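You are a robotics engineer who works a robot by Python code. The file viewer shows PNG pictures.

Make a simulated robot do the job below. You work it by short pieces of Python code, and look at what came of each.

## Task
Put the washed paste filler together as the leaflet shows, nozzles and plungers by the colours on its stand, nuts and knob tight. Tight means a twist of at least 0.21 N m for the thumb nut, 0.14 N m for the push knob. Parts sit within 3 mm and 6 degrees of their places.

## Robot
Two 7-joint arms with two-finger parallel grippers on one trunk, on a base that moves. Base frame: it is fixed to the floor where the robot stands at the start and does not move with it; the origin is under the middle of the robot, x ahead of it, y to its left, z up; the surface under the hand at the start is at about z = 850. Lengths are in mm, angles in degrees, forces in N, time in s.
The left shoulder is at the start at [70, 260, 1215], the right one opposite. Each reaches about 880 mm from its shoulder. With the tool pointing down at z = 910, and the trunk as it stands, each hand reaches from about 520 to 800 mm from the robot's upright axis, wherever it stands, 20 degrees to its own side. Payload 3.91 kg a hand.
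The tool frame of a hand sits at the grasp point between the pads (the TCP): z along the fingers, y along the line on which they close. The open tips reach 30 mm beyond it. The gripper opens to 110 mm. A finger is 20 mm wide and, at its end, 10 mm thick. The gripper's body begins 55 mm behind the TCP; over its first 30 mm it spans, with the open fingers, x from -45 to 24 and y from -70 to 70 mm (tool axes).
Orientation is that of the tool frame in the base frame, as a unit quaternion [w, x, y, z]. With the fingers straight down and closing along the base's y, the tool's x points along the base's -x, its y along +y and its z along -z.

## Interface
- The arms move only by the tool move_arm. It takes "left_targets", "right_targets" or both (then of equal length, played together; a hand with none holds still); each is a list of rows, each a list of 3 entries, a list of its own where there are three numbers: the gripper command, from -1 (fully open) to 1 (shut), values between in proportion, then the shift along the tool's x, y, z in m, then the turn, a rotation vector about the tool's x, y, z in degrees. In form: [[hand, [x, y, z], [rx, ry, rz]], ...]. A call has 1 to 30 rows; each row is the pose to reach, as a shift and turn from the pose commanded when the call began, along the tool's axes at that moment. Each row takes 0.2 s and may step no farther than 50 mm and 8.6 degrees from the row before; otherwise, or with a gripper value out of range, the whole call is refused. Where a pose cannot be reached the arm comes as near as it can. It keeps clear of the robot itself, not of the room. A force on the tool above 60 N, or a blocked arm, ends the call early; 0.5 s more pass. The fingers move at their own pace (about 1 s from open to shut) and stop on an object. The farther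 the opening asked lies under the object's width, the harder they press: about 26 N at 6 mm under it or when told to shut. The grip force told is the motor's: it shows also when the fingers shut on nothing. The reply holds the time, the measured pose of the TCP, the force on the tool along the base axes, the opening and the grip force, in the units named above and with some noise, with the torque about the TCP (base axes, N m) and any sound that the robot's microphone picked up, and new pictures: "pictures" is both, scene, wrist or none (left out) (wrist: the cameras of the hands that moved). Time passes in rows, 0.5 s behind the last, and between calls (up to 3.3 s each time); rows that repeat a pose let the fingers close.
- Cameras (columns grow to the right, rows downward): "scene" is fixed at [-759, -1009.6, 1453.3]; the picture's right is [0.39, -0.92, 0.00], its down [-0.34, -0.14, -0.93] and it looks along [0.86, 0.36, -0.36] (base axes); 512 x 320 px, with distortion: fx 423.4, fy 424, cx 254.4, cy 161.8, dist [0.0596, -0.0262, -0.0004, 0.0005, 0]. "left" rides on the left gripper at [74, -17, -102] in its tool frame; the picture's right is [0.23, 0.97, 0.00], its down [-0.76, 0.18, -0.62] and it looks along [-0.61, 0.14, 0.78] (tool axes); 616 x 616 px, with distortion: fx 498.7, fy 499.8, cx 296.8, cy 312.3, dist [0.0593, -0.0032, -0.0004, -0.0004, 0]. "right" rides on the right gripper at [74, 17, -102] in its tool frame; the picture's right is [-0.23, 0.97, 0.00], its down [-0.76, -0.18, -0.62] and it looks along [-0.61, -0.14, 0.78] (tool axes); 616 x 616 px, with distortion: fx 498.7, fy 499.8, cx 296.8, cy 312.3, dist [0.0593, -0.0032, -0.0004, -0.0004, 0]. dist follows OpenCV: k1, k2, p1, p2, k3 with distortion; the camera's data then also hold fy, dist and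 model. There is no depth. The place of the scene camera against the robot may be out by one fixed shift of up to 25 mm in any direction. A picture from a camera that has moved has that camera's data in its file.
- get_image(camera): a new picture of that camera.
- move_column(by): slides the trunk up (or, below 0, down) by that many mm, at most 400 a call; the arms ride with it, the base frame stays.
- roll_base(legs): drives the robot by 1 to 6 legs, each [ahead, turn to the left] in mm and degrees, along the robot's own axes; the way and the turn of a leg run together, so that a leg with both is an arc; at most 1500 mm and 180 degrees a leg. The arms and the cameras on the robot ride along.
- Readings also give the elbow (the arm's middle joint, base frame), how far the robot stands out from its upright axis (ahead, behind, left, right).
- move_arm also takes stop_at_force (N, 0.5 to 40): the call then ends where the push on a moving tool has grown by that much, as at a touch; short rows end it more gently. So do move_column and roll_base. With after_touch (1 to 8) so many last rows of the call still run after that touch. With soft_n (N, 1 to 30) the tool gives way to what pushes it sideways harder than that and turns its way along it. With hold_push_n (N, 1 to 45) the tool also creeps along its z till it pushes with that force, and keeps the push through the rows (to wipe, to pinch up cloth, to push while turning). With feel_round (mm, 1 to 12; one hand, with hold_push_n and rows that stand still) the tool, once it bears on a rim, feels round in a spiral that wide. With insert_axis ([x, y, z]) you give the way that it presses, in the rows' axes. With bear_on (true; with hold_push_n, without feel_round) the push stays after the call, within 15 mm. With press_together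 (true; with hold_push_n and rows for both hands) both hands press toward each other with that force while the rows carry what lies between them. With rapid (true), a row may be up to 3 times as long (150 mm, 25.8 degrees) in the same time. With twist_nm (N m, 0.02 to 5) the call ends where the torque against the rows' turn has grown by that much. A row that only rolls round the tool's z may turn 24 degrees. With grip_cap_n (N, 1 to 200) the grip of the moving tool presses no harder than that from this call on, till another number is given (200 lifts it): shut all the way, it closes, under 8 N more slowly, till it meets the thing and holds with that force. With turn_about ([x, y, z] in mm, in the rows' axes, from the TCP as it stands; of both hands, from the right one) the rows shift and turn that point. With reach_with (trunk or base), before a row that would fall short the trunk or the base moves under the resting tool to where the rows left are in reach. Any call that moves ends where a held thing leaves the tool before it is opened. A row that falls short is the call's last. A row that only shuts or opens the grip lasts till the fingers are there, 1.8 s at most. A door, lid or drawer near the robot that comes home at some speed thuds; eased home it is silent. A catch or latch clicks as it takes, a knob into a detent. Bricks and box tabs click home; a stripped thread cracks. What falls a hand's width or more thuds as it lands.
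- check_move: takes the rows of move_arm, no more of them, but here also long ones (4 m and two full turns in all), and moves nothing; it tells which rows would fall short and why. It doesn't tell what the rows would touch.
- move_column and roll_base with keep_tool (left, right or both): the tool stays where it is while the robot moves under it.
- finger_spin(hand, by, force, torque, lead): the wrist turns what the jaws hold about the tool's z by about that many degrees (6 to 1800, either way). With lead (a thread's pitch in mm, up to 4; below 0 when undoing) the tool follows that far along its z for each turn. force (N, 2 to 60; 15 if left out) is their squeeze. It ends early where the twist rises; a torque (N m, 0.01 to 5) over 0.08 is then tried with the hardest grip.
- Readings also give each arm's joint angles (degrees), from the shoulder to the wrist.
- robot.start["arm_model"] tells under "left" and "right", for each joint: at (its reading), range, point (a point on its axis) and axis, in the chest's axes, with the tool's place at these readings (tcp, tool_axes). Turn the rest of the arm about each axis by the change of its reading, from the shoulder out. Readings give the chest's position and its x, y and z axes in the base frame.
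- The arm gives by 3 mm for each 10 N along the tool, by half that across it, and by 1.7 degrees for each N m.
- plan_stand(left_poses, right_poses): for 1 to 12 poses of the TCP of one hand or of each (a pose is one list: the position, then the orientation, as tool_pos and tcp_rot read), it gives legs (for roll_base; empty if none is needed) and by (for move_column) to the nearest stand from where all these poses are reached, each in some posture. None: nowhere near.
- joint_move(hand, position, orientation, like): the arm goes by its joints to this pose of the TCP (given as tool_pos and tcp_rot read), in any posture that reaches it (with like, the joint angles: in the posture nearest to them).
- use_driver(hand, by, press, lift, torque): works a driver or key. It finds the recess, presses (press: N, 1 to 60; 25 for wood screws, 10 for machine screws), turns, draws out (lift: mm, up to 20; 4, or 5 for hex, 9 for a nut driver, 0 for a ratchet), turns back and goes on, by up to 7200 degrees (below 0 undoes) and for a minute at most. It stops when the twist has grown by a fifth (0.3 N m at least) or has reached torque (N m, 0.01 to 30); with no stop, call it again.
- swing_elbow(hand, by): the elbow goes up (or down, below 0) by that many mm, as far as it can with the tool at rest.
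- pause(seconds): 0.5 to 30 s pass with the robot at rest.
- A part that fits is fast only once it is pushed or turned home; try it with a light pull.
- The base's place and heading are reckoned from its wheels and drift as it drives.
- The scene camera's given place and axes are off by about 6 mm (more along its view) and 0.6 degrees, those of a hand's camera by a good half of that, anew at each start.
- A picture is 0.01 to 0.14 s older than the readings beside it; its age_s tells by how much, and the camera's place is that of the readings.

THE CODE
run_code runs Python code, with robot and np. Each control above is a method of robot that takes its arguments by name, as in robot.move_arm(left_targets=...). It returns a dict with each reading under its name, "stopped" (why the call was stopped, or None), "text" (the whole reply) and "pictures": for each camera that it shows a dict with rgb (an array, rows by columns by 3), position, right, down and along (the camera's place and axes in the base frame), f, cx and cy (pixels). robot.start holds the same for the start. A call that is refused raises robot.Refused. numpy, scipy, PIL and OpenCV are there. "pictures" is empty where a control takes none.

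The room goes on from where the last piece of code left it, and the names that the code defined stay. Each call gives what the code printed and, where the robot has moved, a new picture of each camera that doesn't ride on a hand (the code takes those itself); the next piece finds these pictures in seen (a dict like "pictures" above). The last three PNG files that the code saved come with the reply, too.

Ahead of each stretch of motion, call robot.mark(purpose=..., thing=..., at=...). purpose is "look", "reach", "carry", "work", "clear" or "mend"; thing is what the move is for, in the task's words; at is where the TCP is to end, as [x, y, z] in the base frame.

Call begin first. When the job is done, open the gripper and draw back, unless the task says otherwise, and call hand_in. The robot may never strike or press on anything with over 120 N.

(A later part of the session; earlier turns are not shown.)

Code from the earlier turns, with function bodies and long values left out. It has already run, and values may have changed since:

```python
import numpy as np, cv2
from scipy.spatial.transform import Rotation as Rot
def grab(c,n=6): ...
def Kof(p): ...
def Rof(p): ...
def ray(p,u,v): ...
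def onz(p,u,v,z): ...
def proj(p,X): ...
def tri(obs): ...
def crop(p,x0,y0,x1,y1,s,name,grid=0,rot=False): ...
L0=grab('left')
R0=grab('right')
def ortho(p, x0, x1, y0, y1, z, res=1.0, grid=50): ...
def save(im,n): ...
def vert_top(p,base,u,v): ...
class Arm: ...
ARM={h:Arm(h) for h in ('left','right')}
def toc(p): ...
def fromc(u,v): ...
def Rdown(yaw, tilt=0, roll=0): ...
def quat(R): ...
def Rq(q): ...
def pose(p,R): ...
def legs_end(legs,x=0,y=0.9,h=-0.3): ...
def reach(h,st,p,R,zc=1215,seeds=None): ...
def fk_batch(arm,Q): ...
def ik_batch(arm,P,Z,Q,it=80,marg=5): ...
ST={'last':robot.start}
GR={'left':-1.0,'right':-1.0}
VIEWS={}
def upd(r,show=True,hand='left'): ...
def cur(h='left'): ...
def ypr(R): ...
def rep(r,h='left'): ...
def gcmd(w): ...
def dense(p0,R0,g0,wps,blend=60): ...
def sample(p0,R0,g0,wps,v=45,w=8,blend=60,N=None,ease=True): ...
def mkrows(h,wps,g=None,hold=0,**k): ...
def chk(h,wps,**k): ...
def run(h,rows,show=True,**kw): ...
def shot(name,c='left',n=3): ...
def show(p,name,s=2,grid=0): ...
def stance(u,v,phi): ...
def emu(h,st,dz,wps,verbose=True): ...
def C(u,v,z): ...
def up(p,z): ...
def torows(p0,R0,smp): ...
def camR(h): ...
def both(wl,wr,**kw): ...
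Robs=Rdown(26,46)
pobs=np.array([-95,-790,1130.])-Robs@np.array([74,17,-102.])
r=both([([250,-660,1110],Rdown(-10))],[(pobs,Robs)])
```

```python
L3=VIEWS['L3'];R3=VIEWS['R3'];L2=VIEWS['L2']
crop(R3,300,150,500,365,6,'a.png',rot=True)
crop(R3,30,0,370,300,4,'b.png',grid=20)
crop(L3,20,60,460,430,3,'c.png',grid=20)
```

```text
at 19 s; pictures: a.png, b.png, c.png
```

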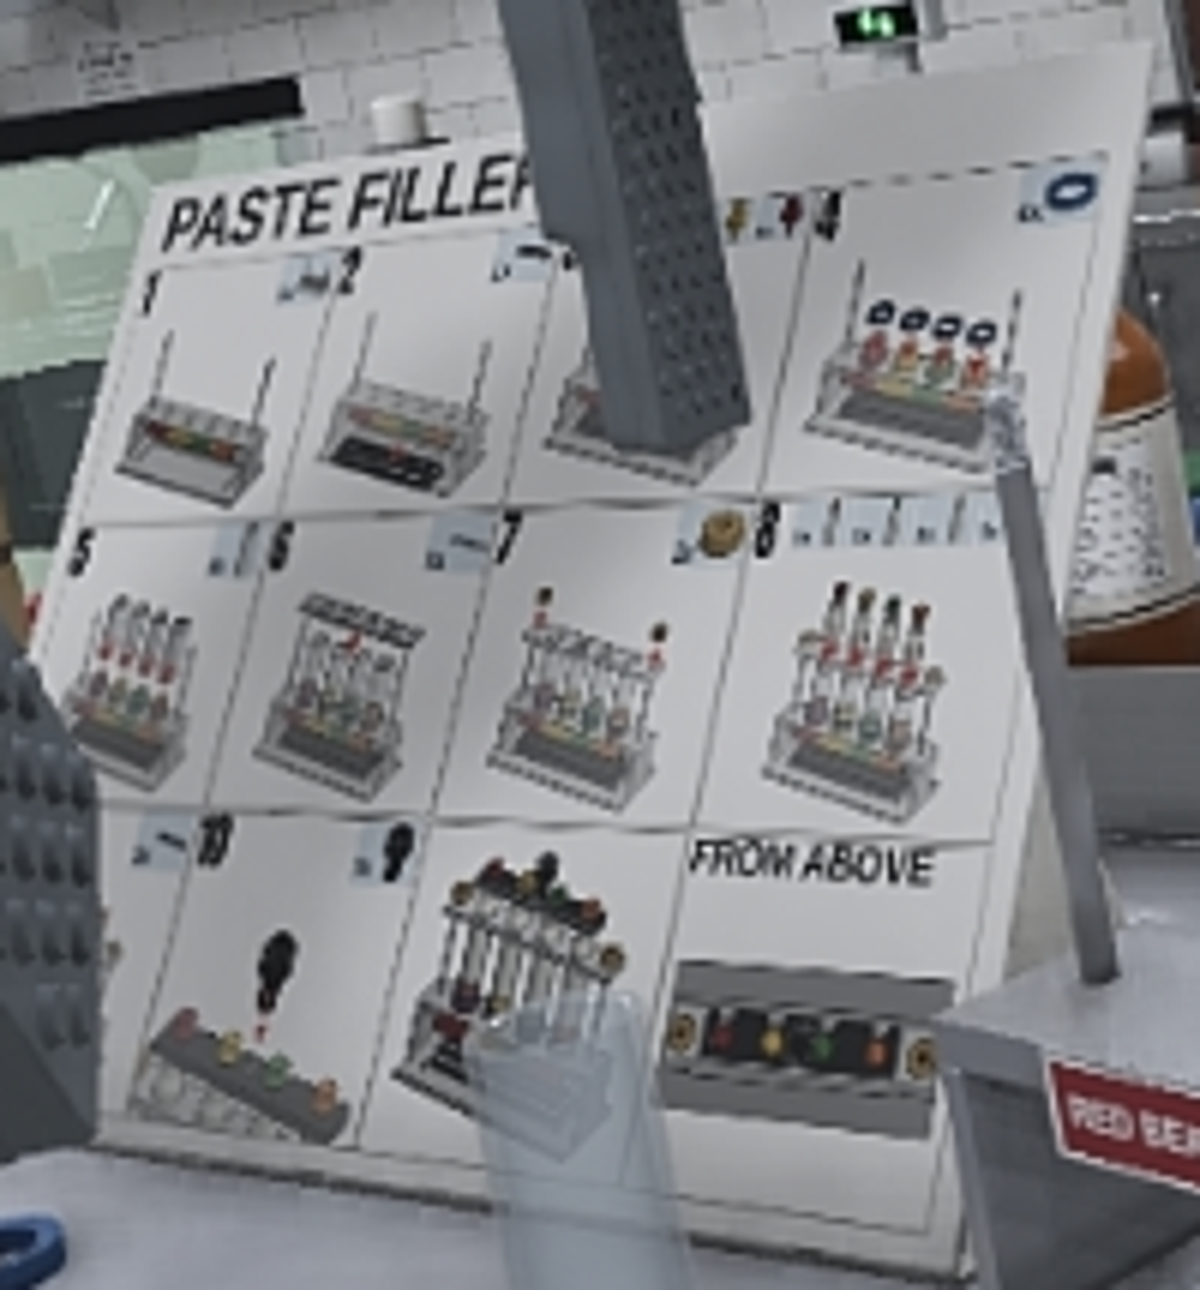

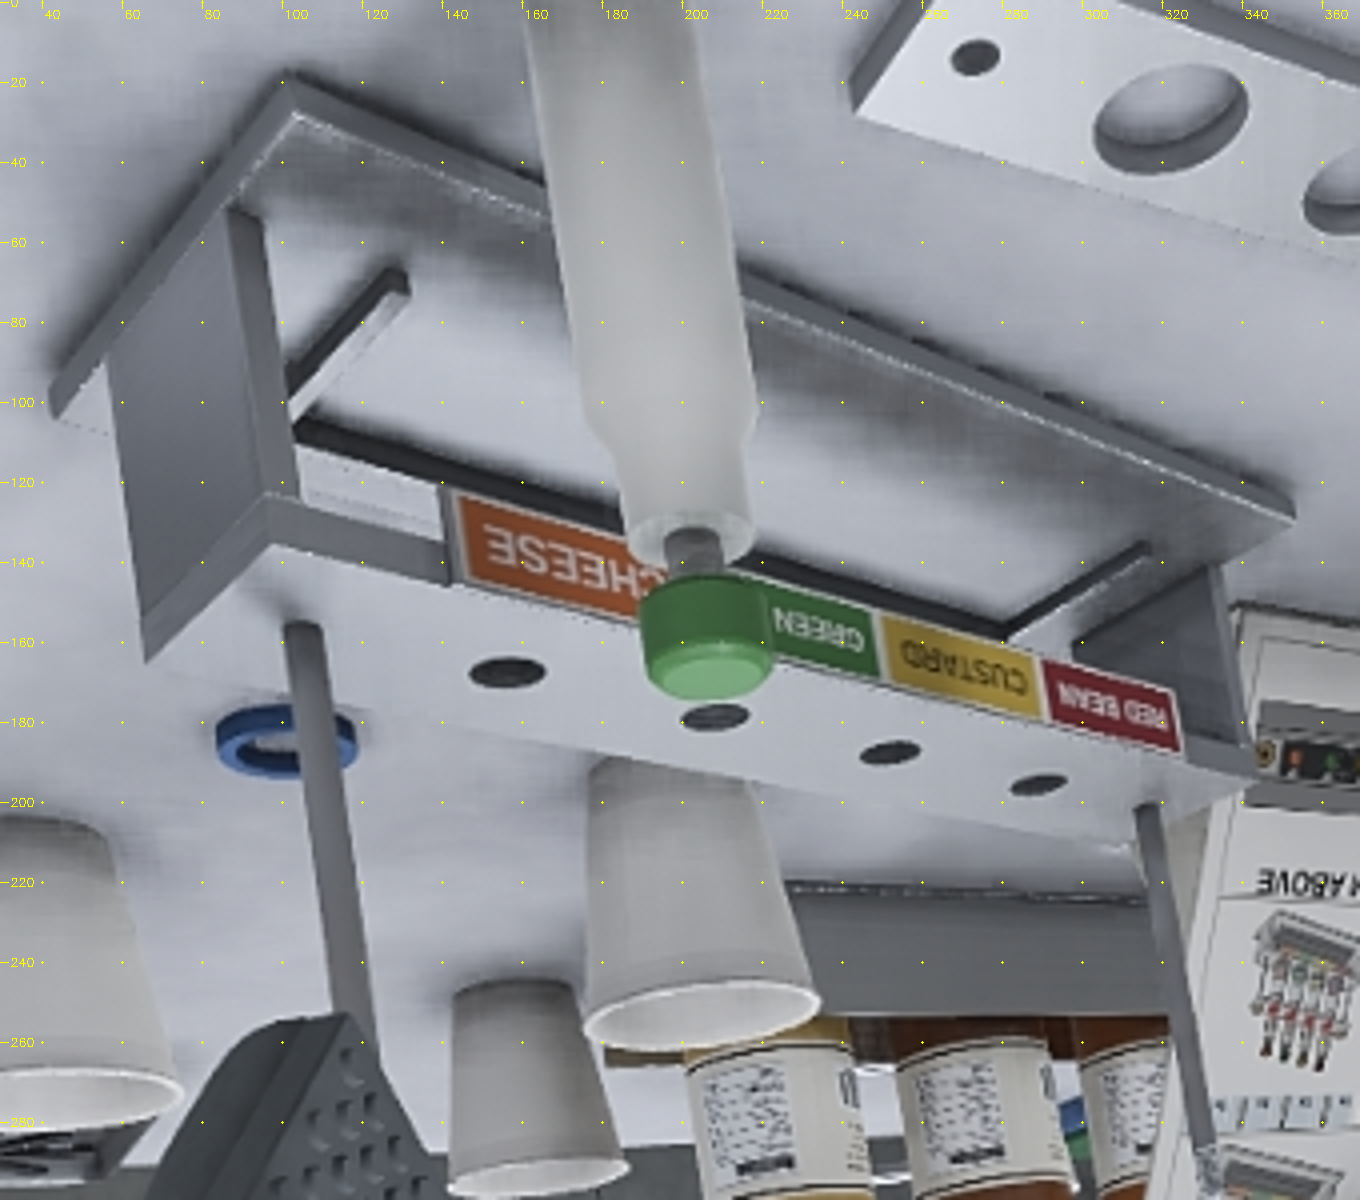

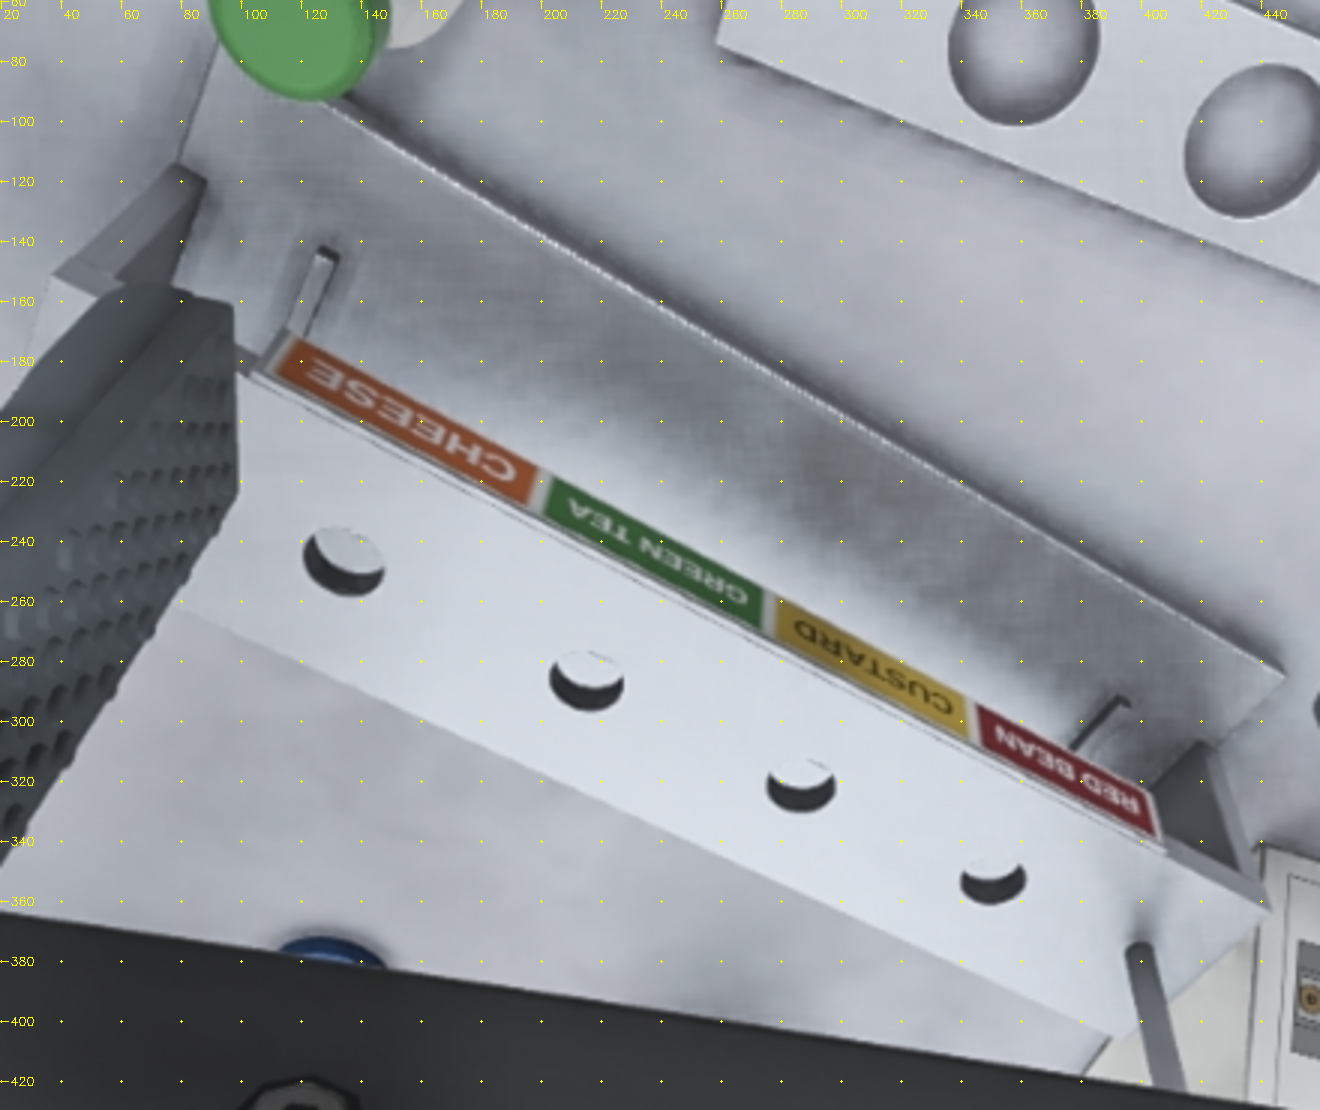

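```python
crop(R0,240,205,360,265,12,'a.png',rot=True)
crop(L0,90,160,185,255,12,'b.png',rot=True)
crop(R0,355,200,460,295,12,'c.png',rot=True)
```

```text
at 19 s; pictures: a.png, b.png, c.png
```

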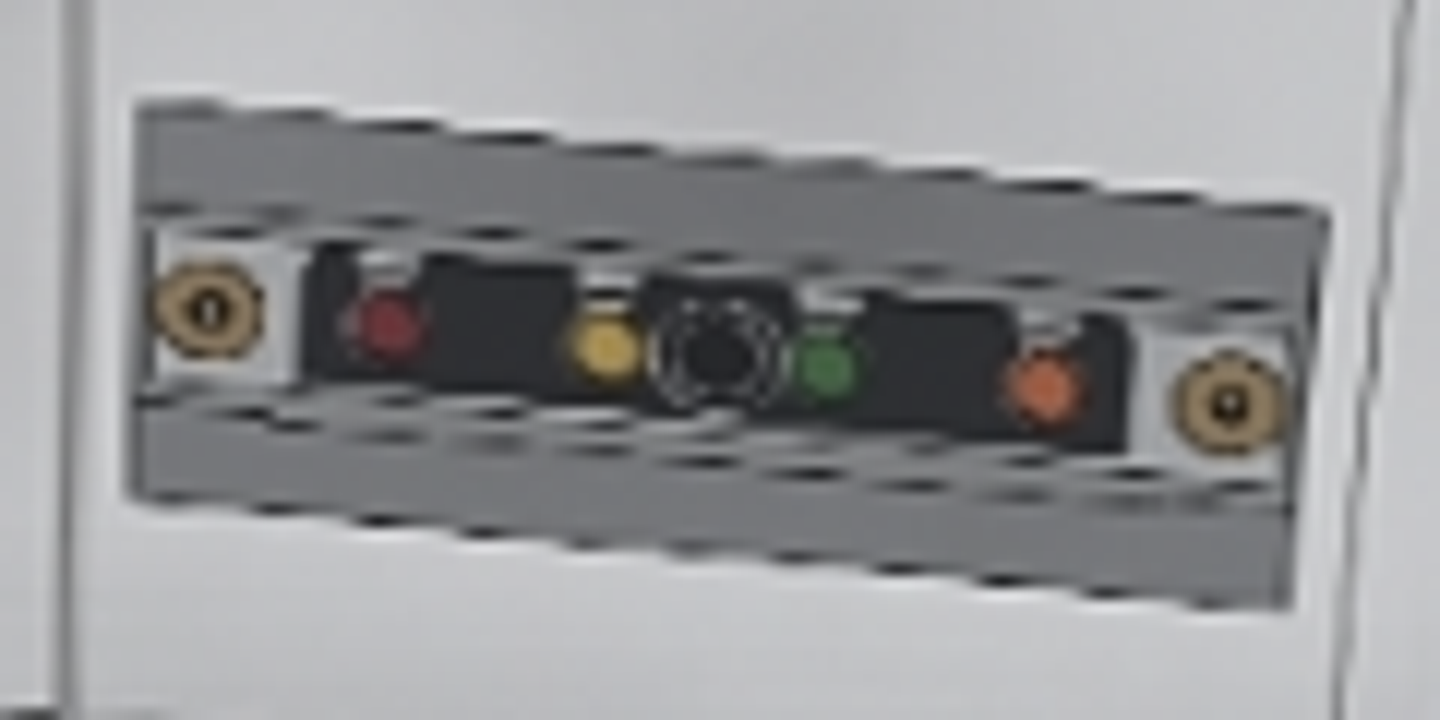

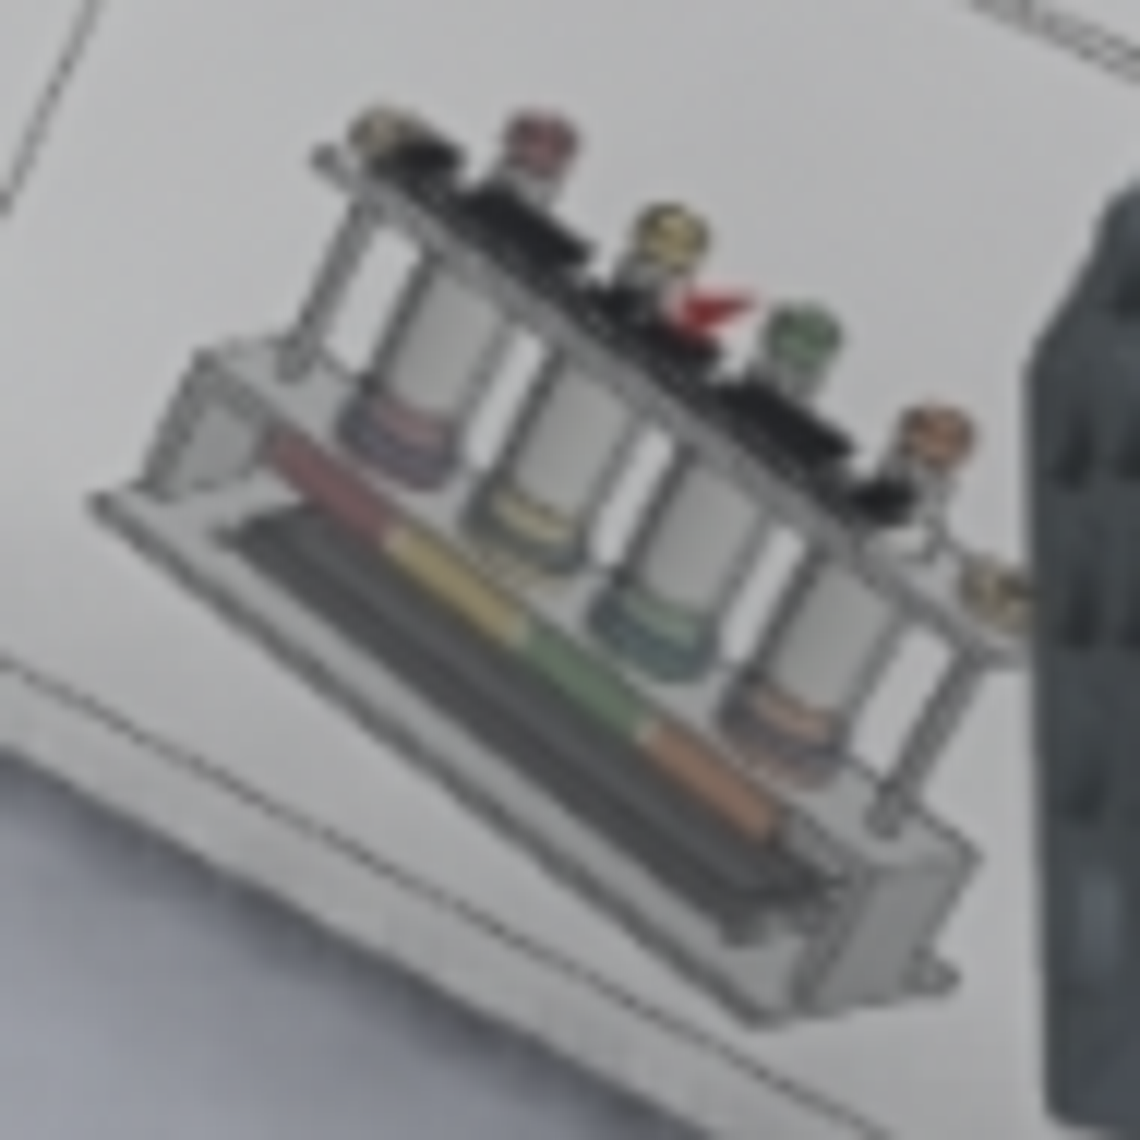

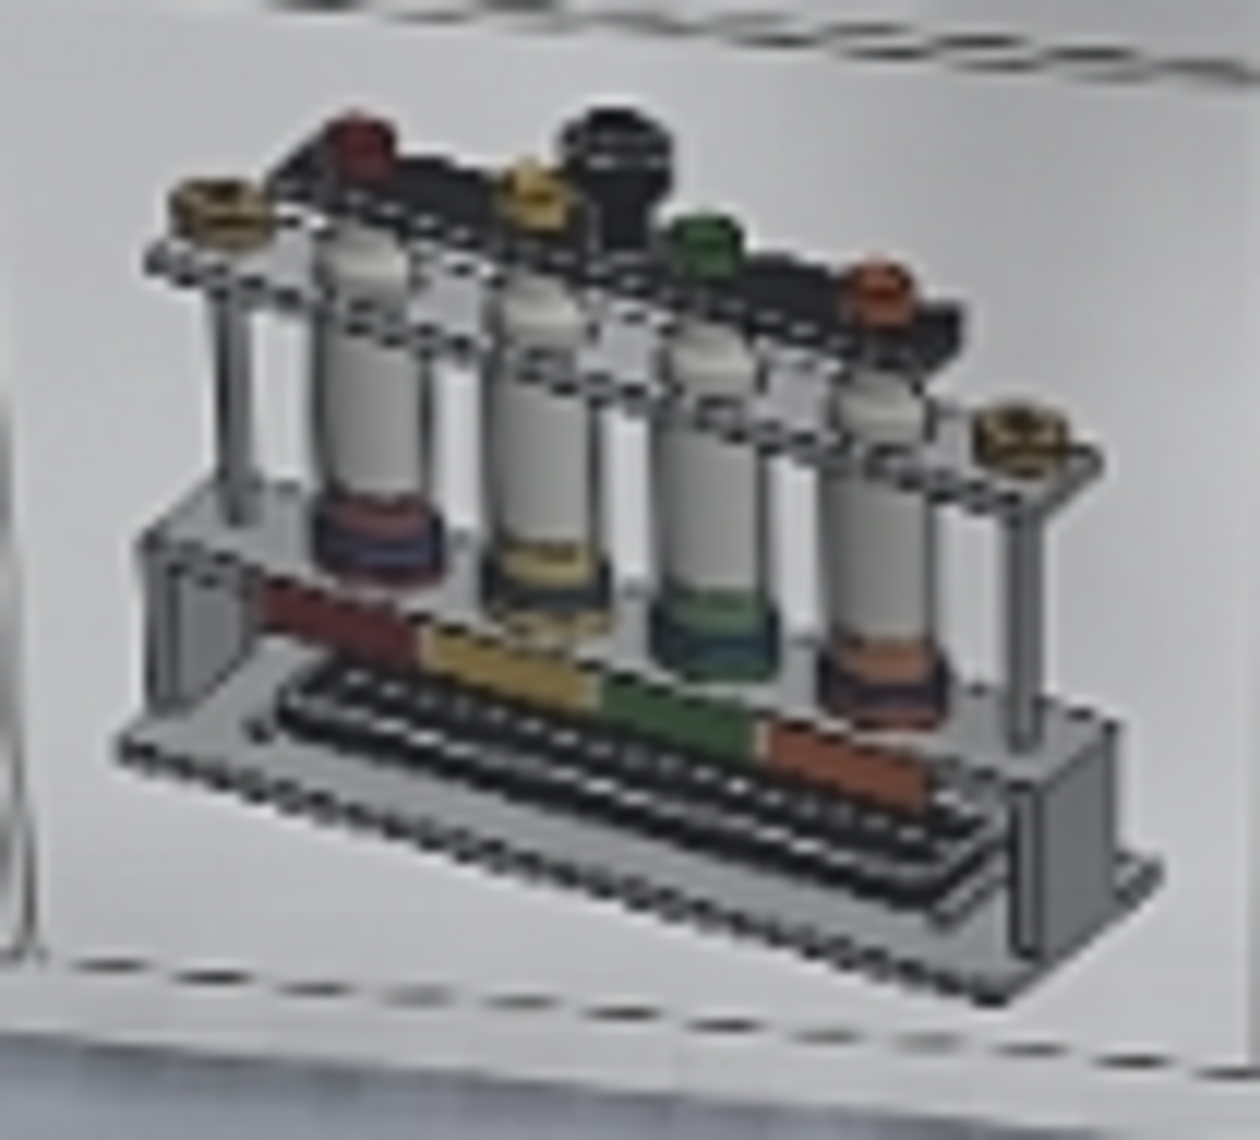

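```python
from scipy.optimize import least_squares
from scipy.ndimage import map_coordinates, gaussian_filter1d
CAL={'left':np.zeros(6),'right':np.zeros(6),'scene':np.zeros(6)}
def cal(p,c=None,extra=None):
    c=CAL[p['cam']] if c is None else c
    if extra is not None: c=c+extra
    R=Rof(p); U,_,Vt=np.linalg.svd(R); R=U@Vt
    q=dict(p); q['position']=np.array(p['position'],float)+R.T@c[:3]
    R2=Rot.from_rotvec(np.radians(c[3:])).as_matrix()@R
    q['right'],q['down'],q['along']=R2; return q
def V(n): return cal(VIEWS[n])
def samp(p,X):
    uv=proj(p,X); im=p['rgb'].astype(np.float32)
    return np.stack([map_coordinates(im[...,c],[uv[:,1],uv[:,0]],order=1,mode='nearest') for c in range(3)],1),uv
def fitcircle(p,xy,z,r,srch=2.5,arc=None,fixr=False,it=3,pol=0,dbg=None,minG=1.5):
    c=np.array(xy[:2],float)
    for k in range(it):
        th=np.radians(np.arange(0,360,4) if arc is None else np.concatenate([np.arange(a,b,3) for a,b in (arc if isinstance(arc,list) else [arc])]))
        s=srch if k==0 else max(srch/2,1.0)
        rr=np.linspace(r-s,r+s,41)
        X=np.stack([c[0]+np.outer(np.cos(th),rr),c[1]+np.outer(np.sin(th),rr),np.full((len(th),len(rr)),z)],-1)
        I,uv=samp(p,X.reshape(-1,3)); I=I.reshape(len(th),len(rr),3); uv=uv.reshape(len(th),len(rr),2)
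        dpx=np.linalg.norm(uv[:,-1]-uv[:,0],axis=1)/40
        Gd=gaussian_filter1d(I,max(0.6/np.median(dpx),0.8),axis=1,order=1,mode='nearest')
        G=np.linalg.norm(Gd,axis=2)/dpx[:,None]
        if pol: G=G*(np.sign(Gd.sum(2))==pol)
        j=np.argmax(G,1); g=G[np.arange(len(th)),j]
        ok=(j>0)&(j<40)&(g>minG)&(uv[:,20].min(1)>1)&(uv[:,20].max(1)<614)
        pts=np.stack([c[0]+np.cos(th)*rr[j],c[1]+np.sin(th)*rr[j]],1)[ok]; w=np.sqrt(np.minimum(g[ok]/np.median(g[ok]),1.2))
        f=(lambda a:(np.linalg.norm(pts-a[:2],axis=1)-(r if fixr else a[2]))*w)
        sol=least_squares(f,np.r_[c,r],loss='cauchy',f_scale=0.15); c=sol.x[:2]; r=r if fixr else sol.x[2]
    res=np.abs(np.linalg.norm(pts-c,axis=1)-r)
    out=dict(c=np.r_[c,z],r=r,uv=proj(p,np.r_[c,z])[0],inl=float((res<0.4).sum()/len(th)),pts=np.c_[pts,np.full(len(pts),z)])
    if dbg is not None: dbg.append((p,out))
    return out
def dbgimg(dbg,name,size=260,cols=5):
    tiles=[]
    for p,o in dbg:
        th=np.radians(np.arange(0,360,15)); cir=proj(p,o['c']+o['r']*np.c_[np.cos(th),np.sin(th),0*th])
        h=max(np.ptp(cir[:,0]),np.ptp(cir[:,1]))*0.75+4; s=size/(2*h); u0,v0=o['uv']-h
        t=cv2.warpAffine(p['rgb'],np.array([[s,0,-u0*s],[0,s,-v0*s]]),(size,size),flags=cv2.INTER_CUBIC)
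        for u,v in cir: cv2.circle(t,(int(round((u-u0)*s)),int(round((v-v0)*s))),1,(255,0,255),-1)
        cv2.putText(t,o.get('name',''),(3,14),0,0.45,(255,255,0),1); tiles.append(t)
    while len(tiles)%cols: tiles.append(np.zeros((size,size,3),np.uint8))
    save(np.vstack([np.hstack(tiles[i:i+cols]) for i in range(0,len(tiles),cols)]),name)
OBS={}; dbg=[]
def obs(view,name,uv,z,r,**k):
    p=V(view); xy=onz(p,*uv,z) if len(uv)==2 else uv
    o=fitcircle(p,xy,z,r,dbg=dbg,**k); o['name']=view+' '+name; OBS[(view,name)]=o['uv']
    print(view,name,o['c'].round(1),'r',round(o['r'],2),'inl',round(o['inl'],2),o['uv'].round(1)); return o
for n,a,b,c in [('h4',(385,292),(134,246.5),(156,167.5)),('h3',(448.5,275),(215,286),(208,178.5)),('h2',None,(286.5,321.5),(251.8,187.3)),('h1',(591,235),(350.5,353),(289,195.5))]:
    for v,uv in (('L2',a),('L3',b),('R3',c)):
        if uv: obs(v,n,uv,931,8.3,srch=2)
for n,r_,a,b,c in [('pR',4,(370.5,106),(291.5,45),(273,13.7)),('p4',15,(424,72),(361,73.5),(322.5,29)),('p3',15,(495.5,26.5),(439,106.5),(373.5,46)),('p2',15,None,(512,136),(417.5,59.5)),('p1',15,None,(581.5,163),(456,72))]:
    for v,uv in (('L2',a),('L3',b),('R3',c)):
        if uv: obs(v,n,uv,858,r_,srch=1.5)
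dbgimg(dbg,'a.png',cols=6,size=230)
for n in ('h1','h2','h3','h4','pR','p4','p3','p2','p1'):
    X,e=tri([(V(v),*uv) for (v,m),uv in OBS.items() if m==n]); print(n,X.round(1),e)
```

```text
L2 h4 [ 350.  -757.1  931. ] r 8.54 inl 0.78 [384.5 292.4]
L3 h4 [ 348.9 -757.5  931. ] r 8.51 inl 0.97 [134.2 247.1]
R3 h4 [ 364.6 -754.4  931. ] r 8.44 inl 1.0 [156.5 167.8]
L2 h3 [ 378.7 -706.7  931. ] r 8.46 inl 0.81 [448.2 274.9]
L3 h3 [ 377.5 -707.1  931. ] r 8.48 inl 0.87 [215.1 286.6]
R3 h3 [ 394.7 -702.9  931. ] r 8.61 inl 1.0 [208.4 178.9]
L3 h2 [ 406.1 -656.7  931. ] r 8.42 inl 0.76 [286.6 321.6]
R3 h2 [ 424.  -651.3  931. ] r 8.31 inl 1.0 [252.  187.7]
L2 h1 [ 436.1 -605.7  931. ] r 8.39 inl 0.79 [590.1 235.5]
L3 h1 [ 434.8 -606.3  931. ] r 8.4 inl 0.83 [350.6 353. ]
R3 h1 [ 455.2 -599.3  931. ] r 8.44 inl 1.0 [289.  195.7]
L2 pR [ 242.8 -661.2  858. ] r 4.69 inl 1.0 [370.3 105.9]
L3 pR [ 241.8 -661.4  858. ] r 4.78 inl 1.0 [291.2  45.5]
R3 pR [ 255.  -657.1  858. ] r 4.83 inl 1.0 [273.4  14. ]
L2 p4 [ 257.2 -615.2  858. ] r 16.36 inl 1.0 [423.7  72.5]
L3 p4 [ 256.2 -615.5  858. ] r 16.34 inl 1.0 [360.6  74.8]
R3 p4 [ 269.6 -610.6  858. ] r 16.55 inl 0.99 [322.2  29.8]
L2 p3 [ 274.7 -559.8  858. ] r 16.33 inl 1.0 [495.2  27.5]
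L3 p3 [ 273.6 -560.1  858. ] r 16.31 inl 1.0 [438.7 107.3]
R3 p3 [ 287.7 -554.2  858. ] r 16.54 inl 1.0 [373.1  46.3]
L3 p2 [ 291.  -504.6  858. ] r 16.34 inl 1.0 [511.8 136.8]
R3 p2 [ 305.6 -497.7  858. ] r 16.46 inl 0.99 [417.3  60.1]
L3 p1 [ 308.5 -449.2  858. ] r 16.31 inl 1.0 [580.8 164.1]
R3 p1 [ 324.  -440.8  858. ] r 16.39 inl 1.0 [455.8  72.2]
h1 [ 428.1 -607.3  939.9] [array([-2.2,  1.3]), array([0.7, 1.6]), array([ 1. , -0.9])]
h2 [ 398.6 -657.5  940.6] [array([-0.9,  0.4]), array([ 0.6, -0.3])]
h3 [ 372.6 -705.8  939.2] [array([-1.3,  0.8]), array([0.2, 1.3]), array([ 1.1, -0.9])]
h4 [ 344.8 -754.9  938.9] [array([-0.9,  0.7]), array([-0. ,  1.1]), array([ 1.1, -0.9])]
pR [ 240.1 -661.2  868.7] [array([-0.8,  1.9]), array([0.3, 0.7]), array([ 1.7, -1.1])]
p4 [ 254.2 -616.6  868.6] [array([-1.2,  2.2]), array([0.5, 0.9]), array([ 1.8, -1.1])]
p3 [ 271.1 -562.6  868.9] [array([-1.7,  2.6]), array([0.7, 1. ]), array([ 1.7, -1.1])]
p2 [ 287.  -510.7  870.7] [array([-0.8,  0.3]), array([ 0.5, -0. ])]
p1 [ 303.5 -457.6  871.4] [array([-0.6,  0.2]), array([0.4, 0. ])]
at 19 s; pictures: a.png
```

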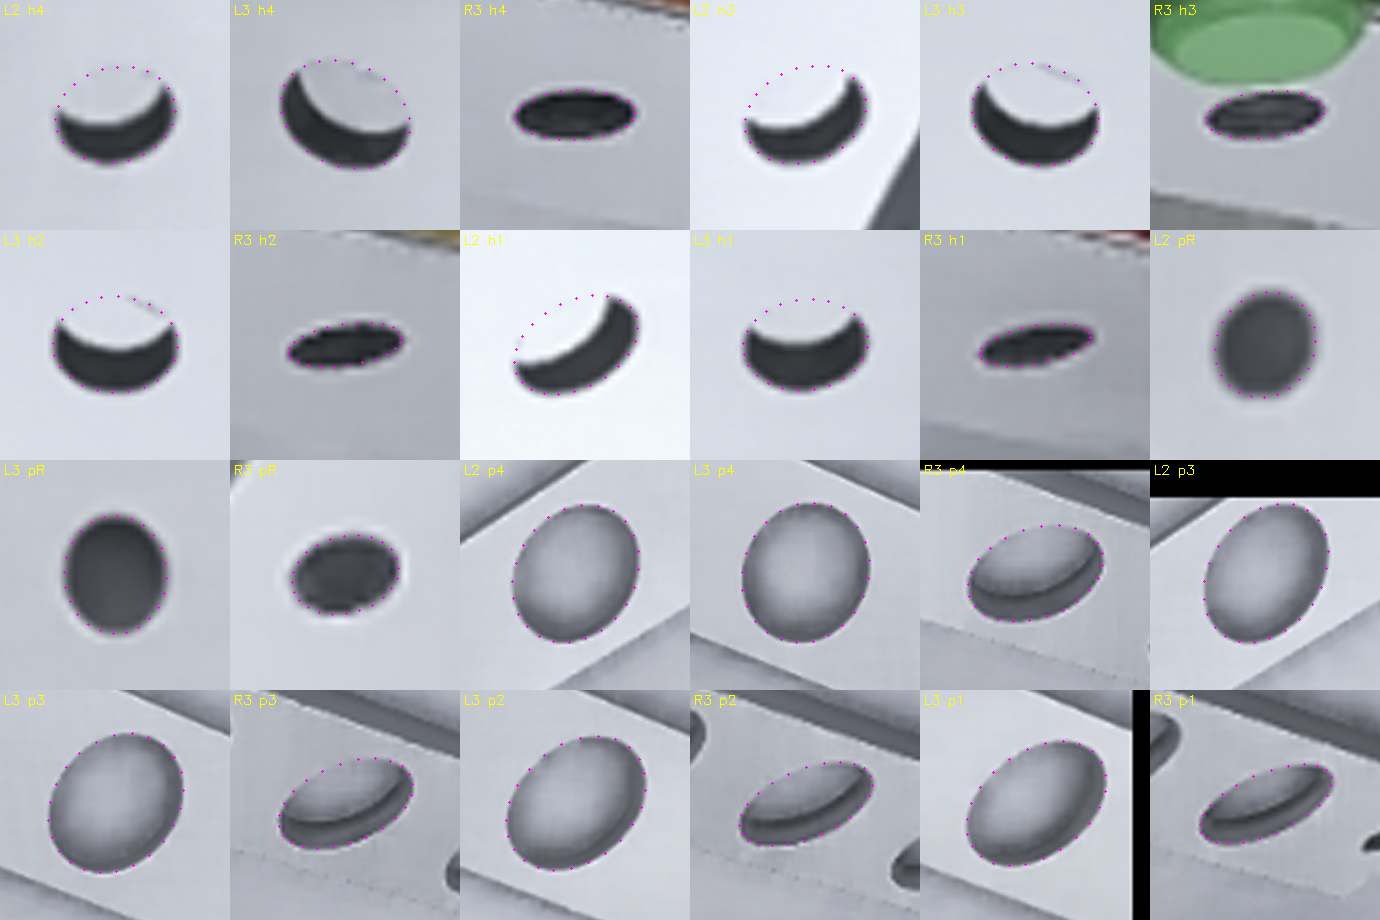

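```python
def go(h,wps,g=None,hold=0,check=True,kw=None,**k):
    rows=mkrows(h,wps,g=g,hold=hold,**k)
    if len(rows)>30: print('too many rows',len(rows)); return None
    if check:
        t=robot.check_move(**{h+'_targets':rows})['text']
        if 'every row' not in t: print(len(rows),t); return None
    return run(h,rows,**(kw or {}))
def mark(purpose,thing,at): robot.mark(purpose=purpose,thing=thing,at=[float(round(x,1)) for x in at])
w1=[(C(-330,150,1070),Rdown(40)),(C(-90,190,1030),Rdown(105)),(C(160,190,1060),Rdown(165))]
w2=[(C(230,430,1120),Rdown(250))]
chk('left',w1,blend=120)
p0,R0_=cur('left')
smp=[(w[0],w[1],-1) for w in w1+w2+[([880,-60,960],Rdown(329,15)),([880,-60,895],Rdown(329,15))]]
print(robot.check_move(left_targets=torows(p0,R0_,smp))['text'])
```

```text
24 rows: every row is in reach
every row is in reach
at 19 s; pictures: scene
```

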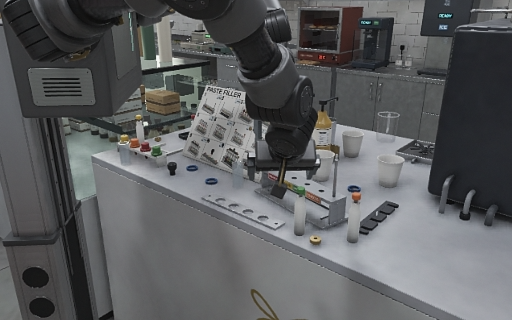

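```python
w1=[(C(-320,120,1090),Rdown(40)),(C(-90,190,1030),Rdown(105)),(C(160,190,1060),Rdown(165))]
mark('reach','drip tray',w1[-1][0])
r=go('left',w1,blend=120)
show(shot('L4','left',8),'a.png'); show(shot('R4','right',8),'b.png')
```

```text
t=23.9 stop=None left p=[ 604.9  -25.  1057.9] ytr=[1.6518e+02 8.0000e-02 2.4000e-01] F=[-0.3, 0.2, 0.6] T=[-0.01, -0.05, -0.01] w=110.0 g=0.0 q=[83.3, 124.2, -106.9, 119.8, -68.3, -7.4, -48.9] chest=[8.6, -229.0, 1400.4]
   >> ["left joints allow a turn about the tool's z of: [120.0, -220.0]", 'stops so far: 1']
at 24 s; pictures: scene, a.png, b.png
```

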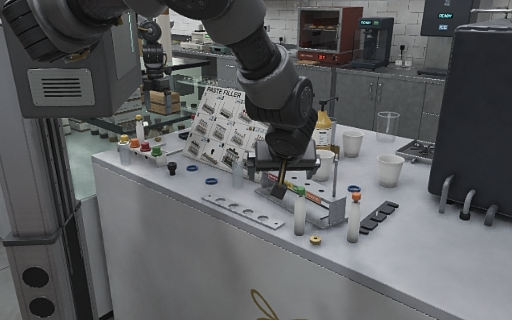

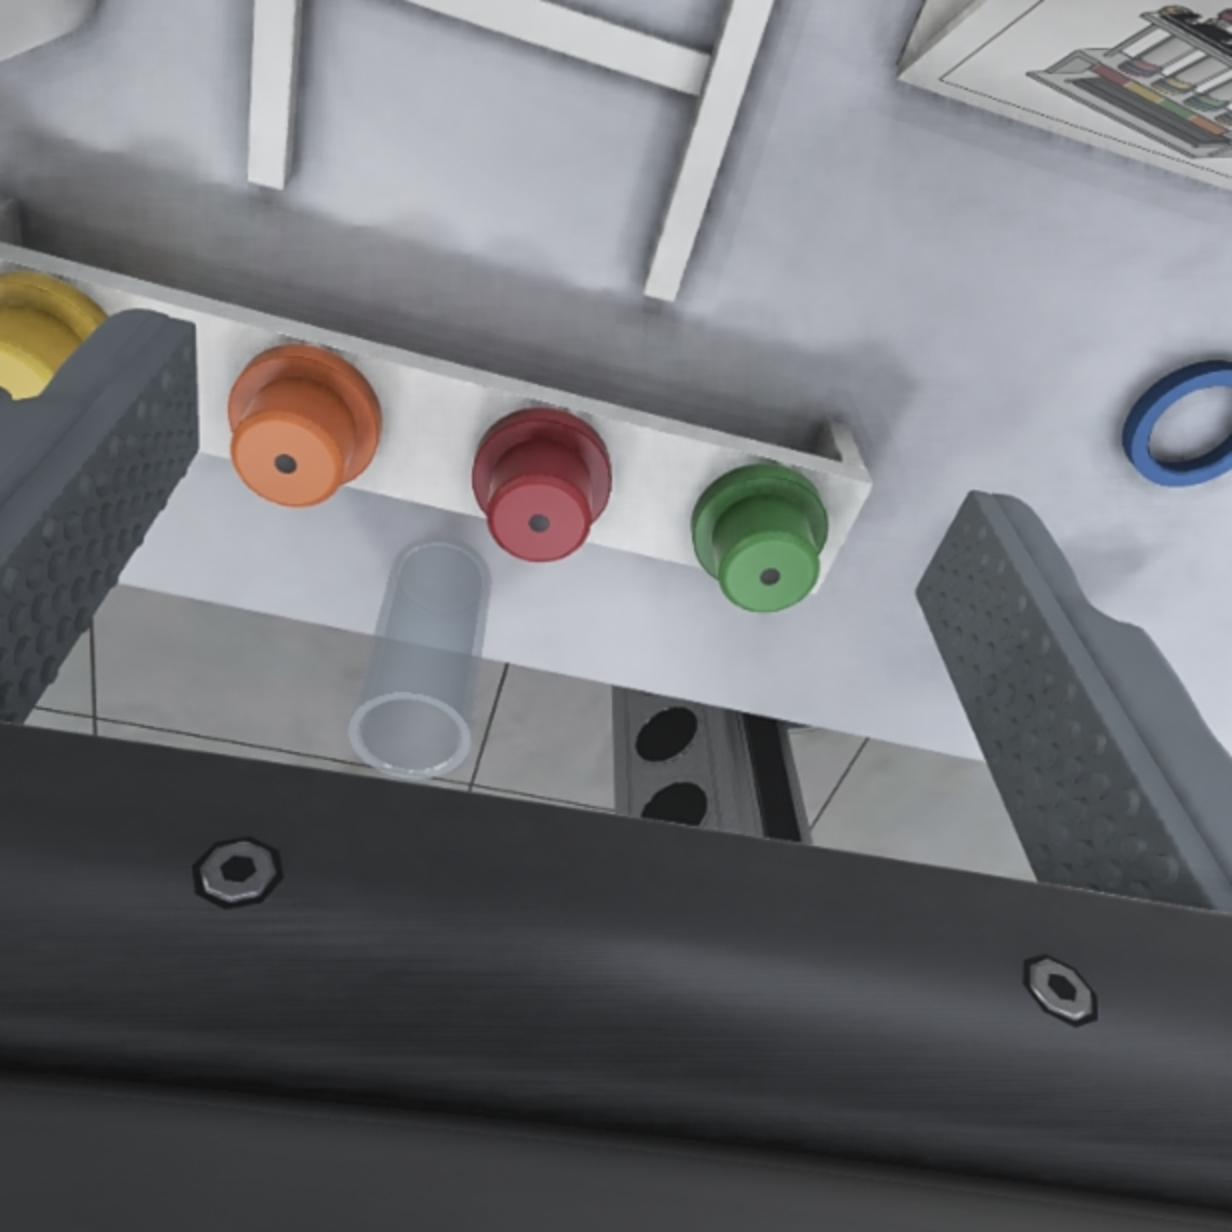

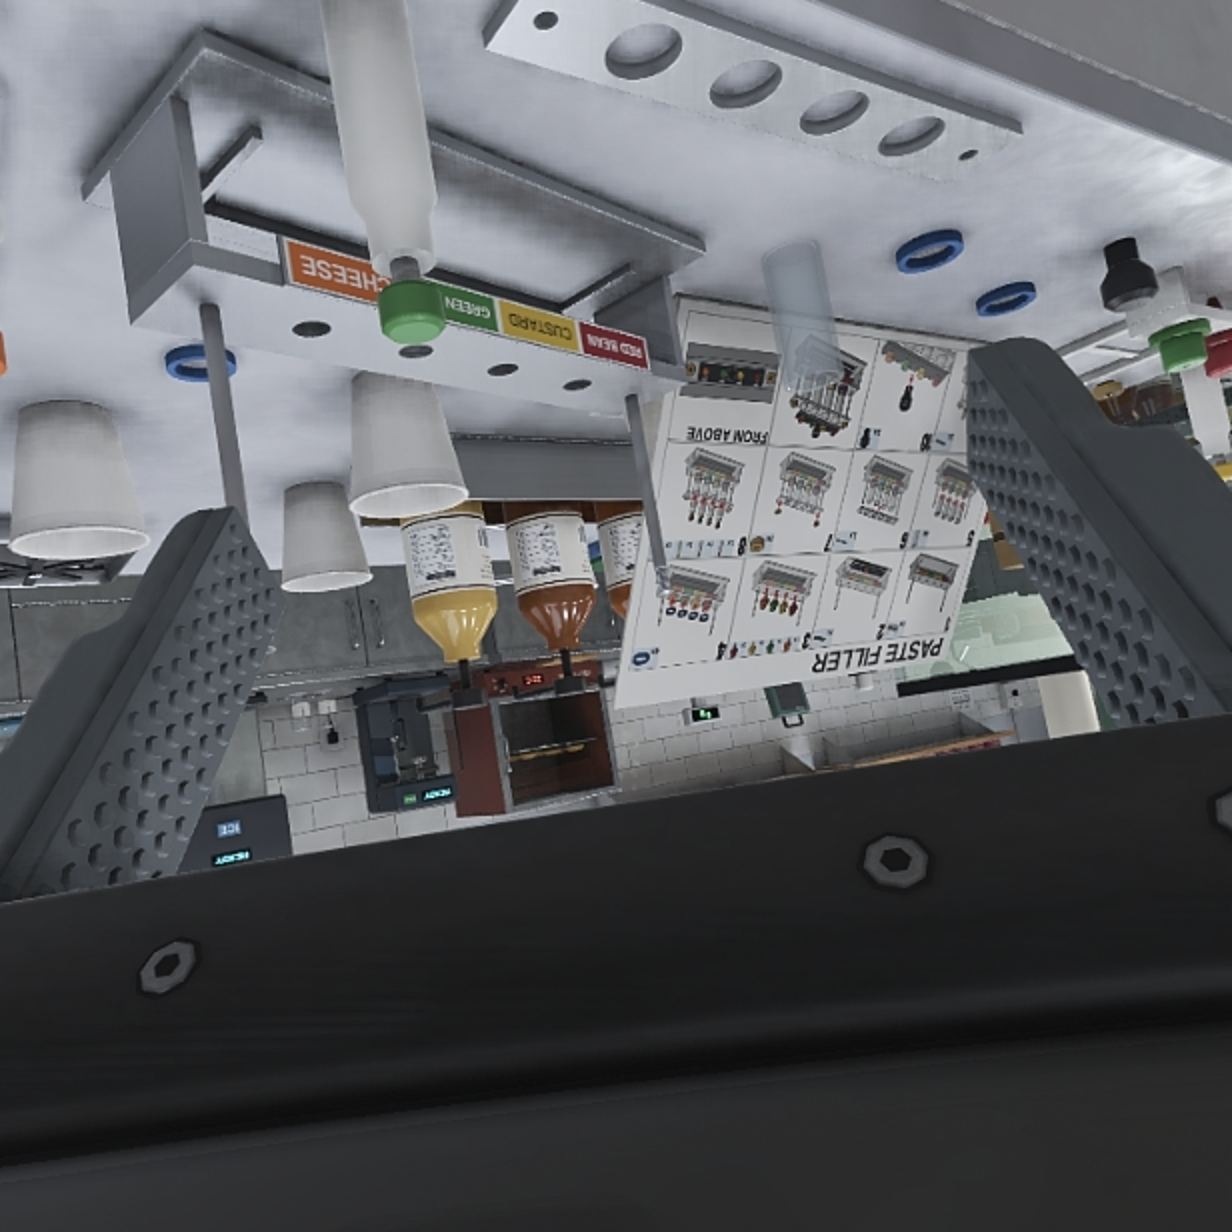

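```python
shot('L4b','left',8); shot('R4b','right',8)
for n in ('L4','L4b','R3','R4','R4b'):
    p=VIEWS[n]; print(n,p['position'],p['along'],p['right'],p['age_s'])
print(cur('right'),ST['last']['right_joint angles'])
def shift(a,b,box):
    x0,y0,x1,y1=box; f=lambda p: cv2.cvtColor(p['rgb'],cv2.COLOR_RGB2GRAY)[y0:y1,x0:x1].astype(np.float32)
    return cv2.phaseCorrelate(f(VIEWS[a]),f(VIEWS[b]),cv2.createHanningWindow((x1-x0,y1-y0),cv2.CV_32F))
print(shift('L4','L4b',(110,100,450,330)),shift('R4','R4b',(130,30,450,330)),shift('R3','R4',(130,30,450,330)))
crop(VIEWS['R4b'],300,265,490,360,7,'a.png',rot=True)
```

```text
L4 [ 679.4  -27.4 1159.7] [-0.6224  0.0138 -0.7826] [-0.0293 -0.9996  0.0056] 0.132
L4b [ 679.4  -27.4 1159.7] [-0.6224  0.0138 -0.7826] [-0.0293 -0.9996  0.0056] 0.132
R3 [ -93.1 -791.  1131.3] [ 0.9463  0.3059 -0.1042] [-0.2872  0.9438  0.1637] 0.142
R4 [ -93.  -791.1 1131.7] [ 0.9465  0.3054 -0.1043] [-0.2866  0.9439  0.1639] 0.119
R4b [ -93.  -791.1 1131.7] [ 0.9465  0.3054 -0.1043] [-0.2866  0.9439  0.1639] 0.119
(array([  25.5, -751.5, 1114. ]), array([[-6.24116446e-01, -4.38254913e-01,  6.46847194e-01],
       [-3.04191578e-01,  8.98850717e-01,  3.15491477e-01],
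       [-7.19684754e-01,  1.37949924e-04, -6.94300969e-01]])) [-66.7, 135.7, 24.1, 112.2, 2.7, 21.1, 67.0]
((0.003013324629904446, -0.00884691820755279), 0.9990703881228412) ((-0.0007008576834550695, -0.0013964084194810766), 0.9984260605176289) ((-0.9919226289434562, -3.6384700514681754), 0.9255705262819925)
at 24 s; pictures: a.png
```

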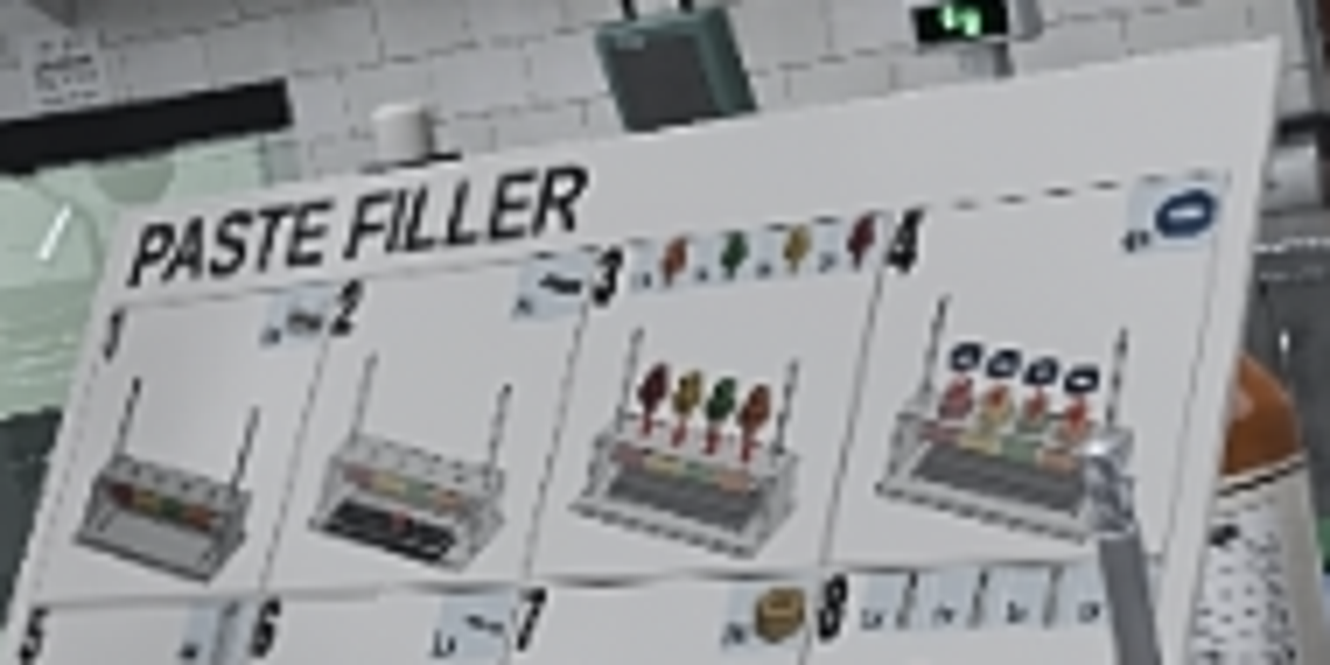

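```python
w2=[(C(240,300,1100),Rdown(205)),(C(245,450,1120),Rdown(255,8))]
mark('reach','drip tray',w2[-1][0])
r=go('left',w2,blend=100,hold=1)
show(shot('L5','left',8),'a.png')
shot('R5','right',4); print(shift('R4','R5',(130,30,450,330)),VIEWS['R5']['position'],VIEWS['R5']['along'])
```

```text
t=29.2 stop=None left p=[ 876.4  -24.  1121.2] ytr=[-105.34    8.15    0.28] F=[-0.6, 1.6, 0.9] T=[-0.01, -0.01, 0.0] w=110.0 g=0.2 q=[-23.7, 103.8, -37.5, 48.7, -36.5, 54.1, 30.1] chest=[8.9, -229.1, 1400.3]
   >> ["left joints allow a turn about the tool's z of: [280.0, -170.0]", 'stops so far: 1']
((-0.004034715969453373, -0.004115086171708526), 0.9811644929250082) [ -92.6 -791.2 1131.7] [ 0.9464  0.3055 -0.1045]
at 29 s; pictures: scene, a.png
```

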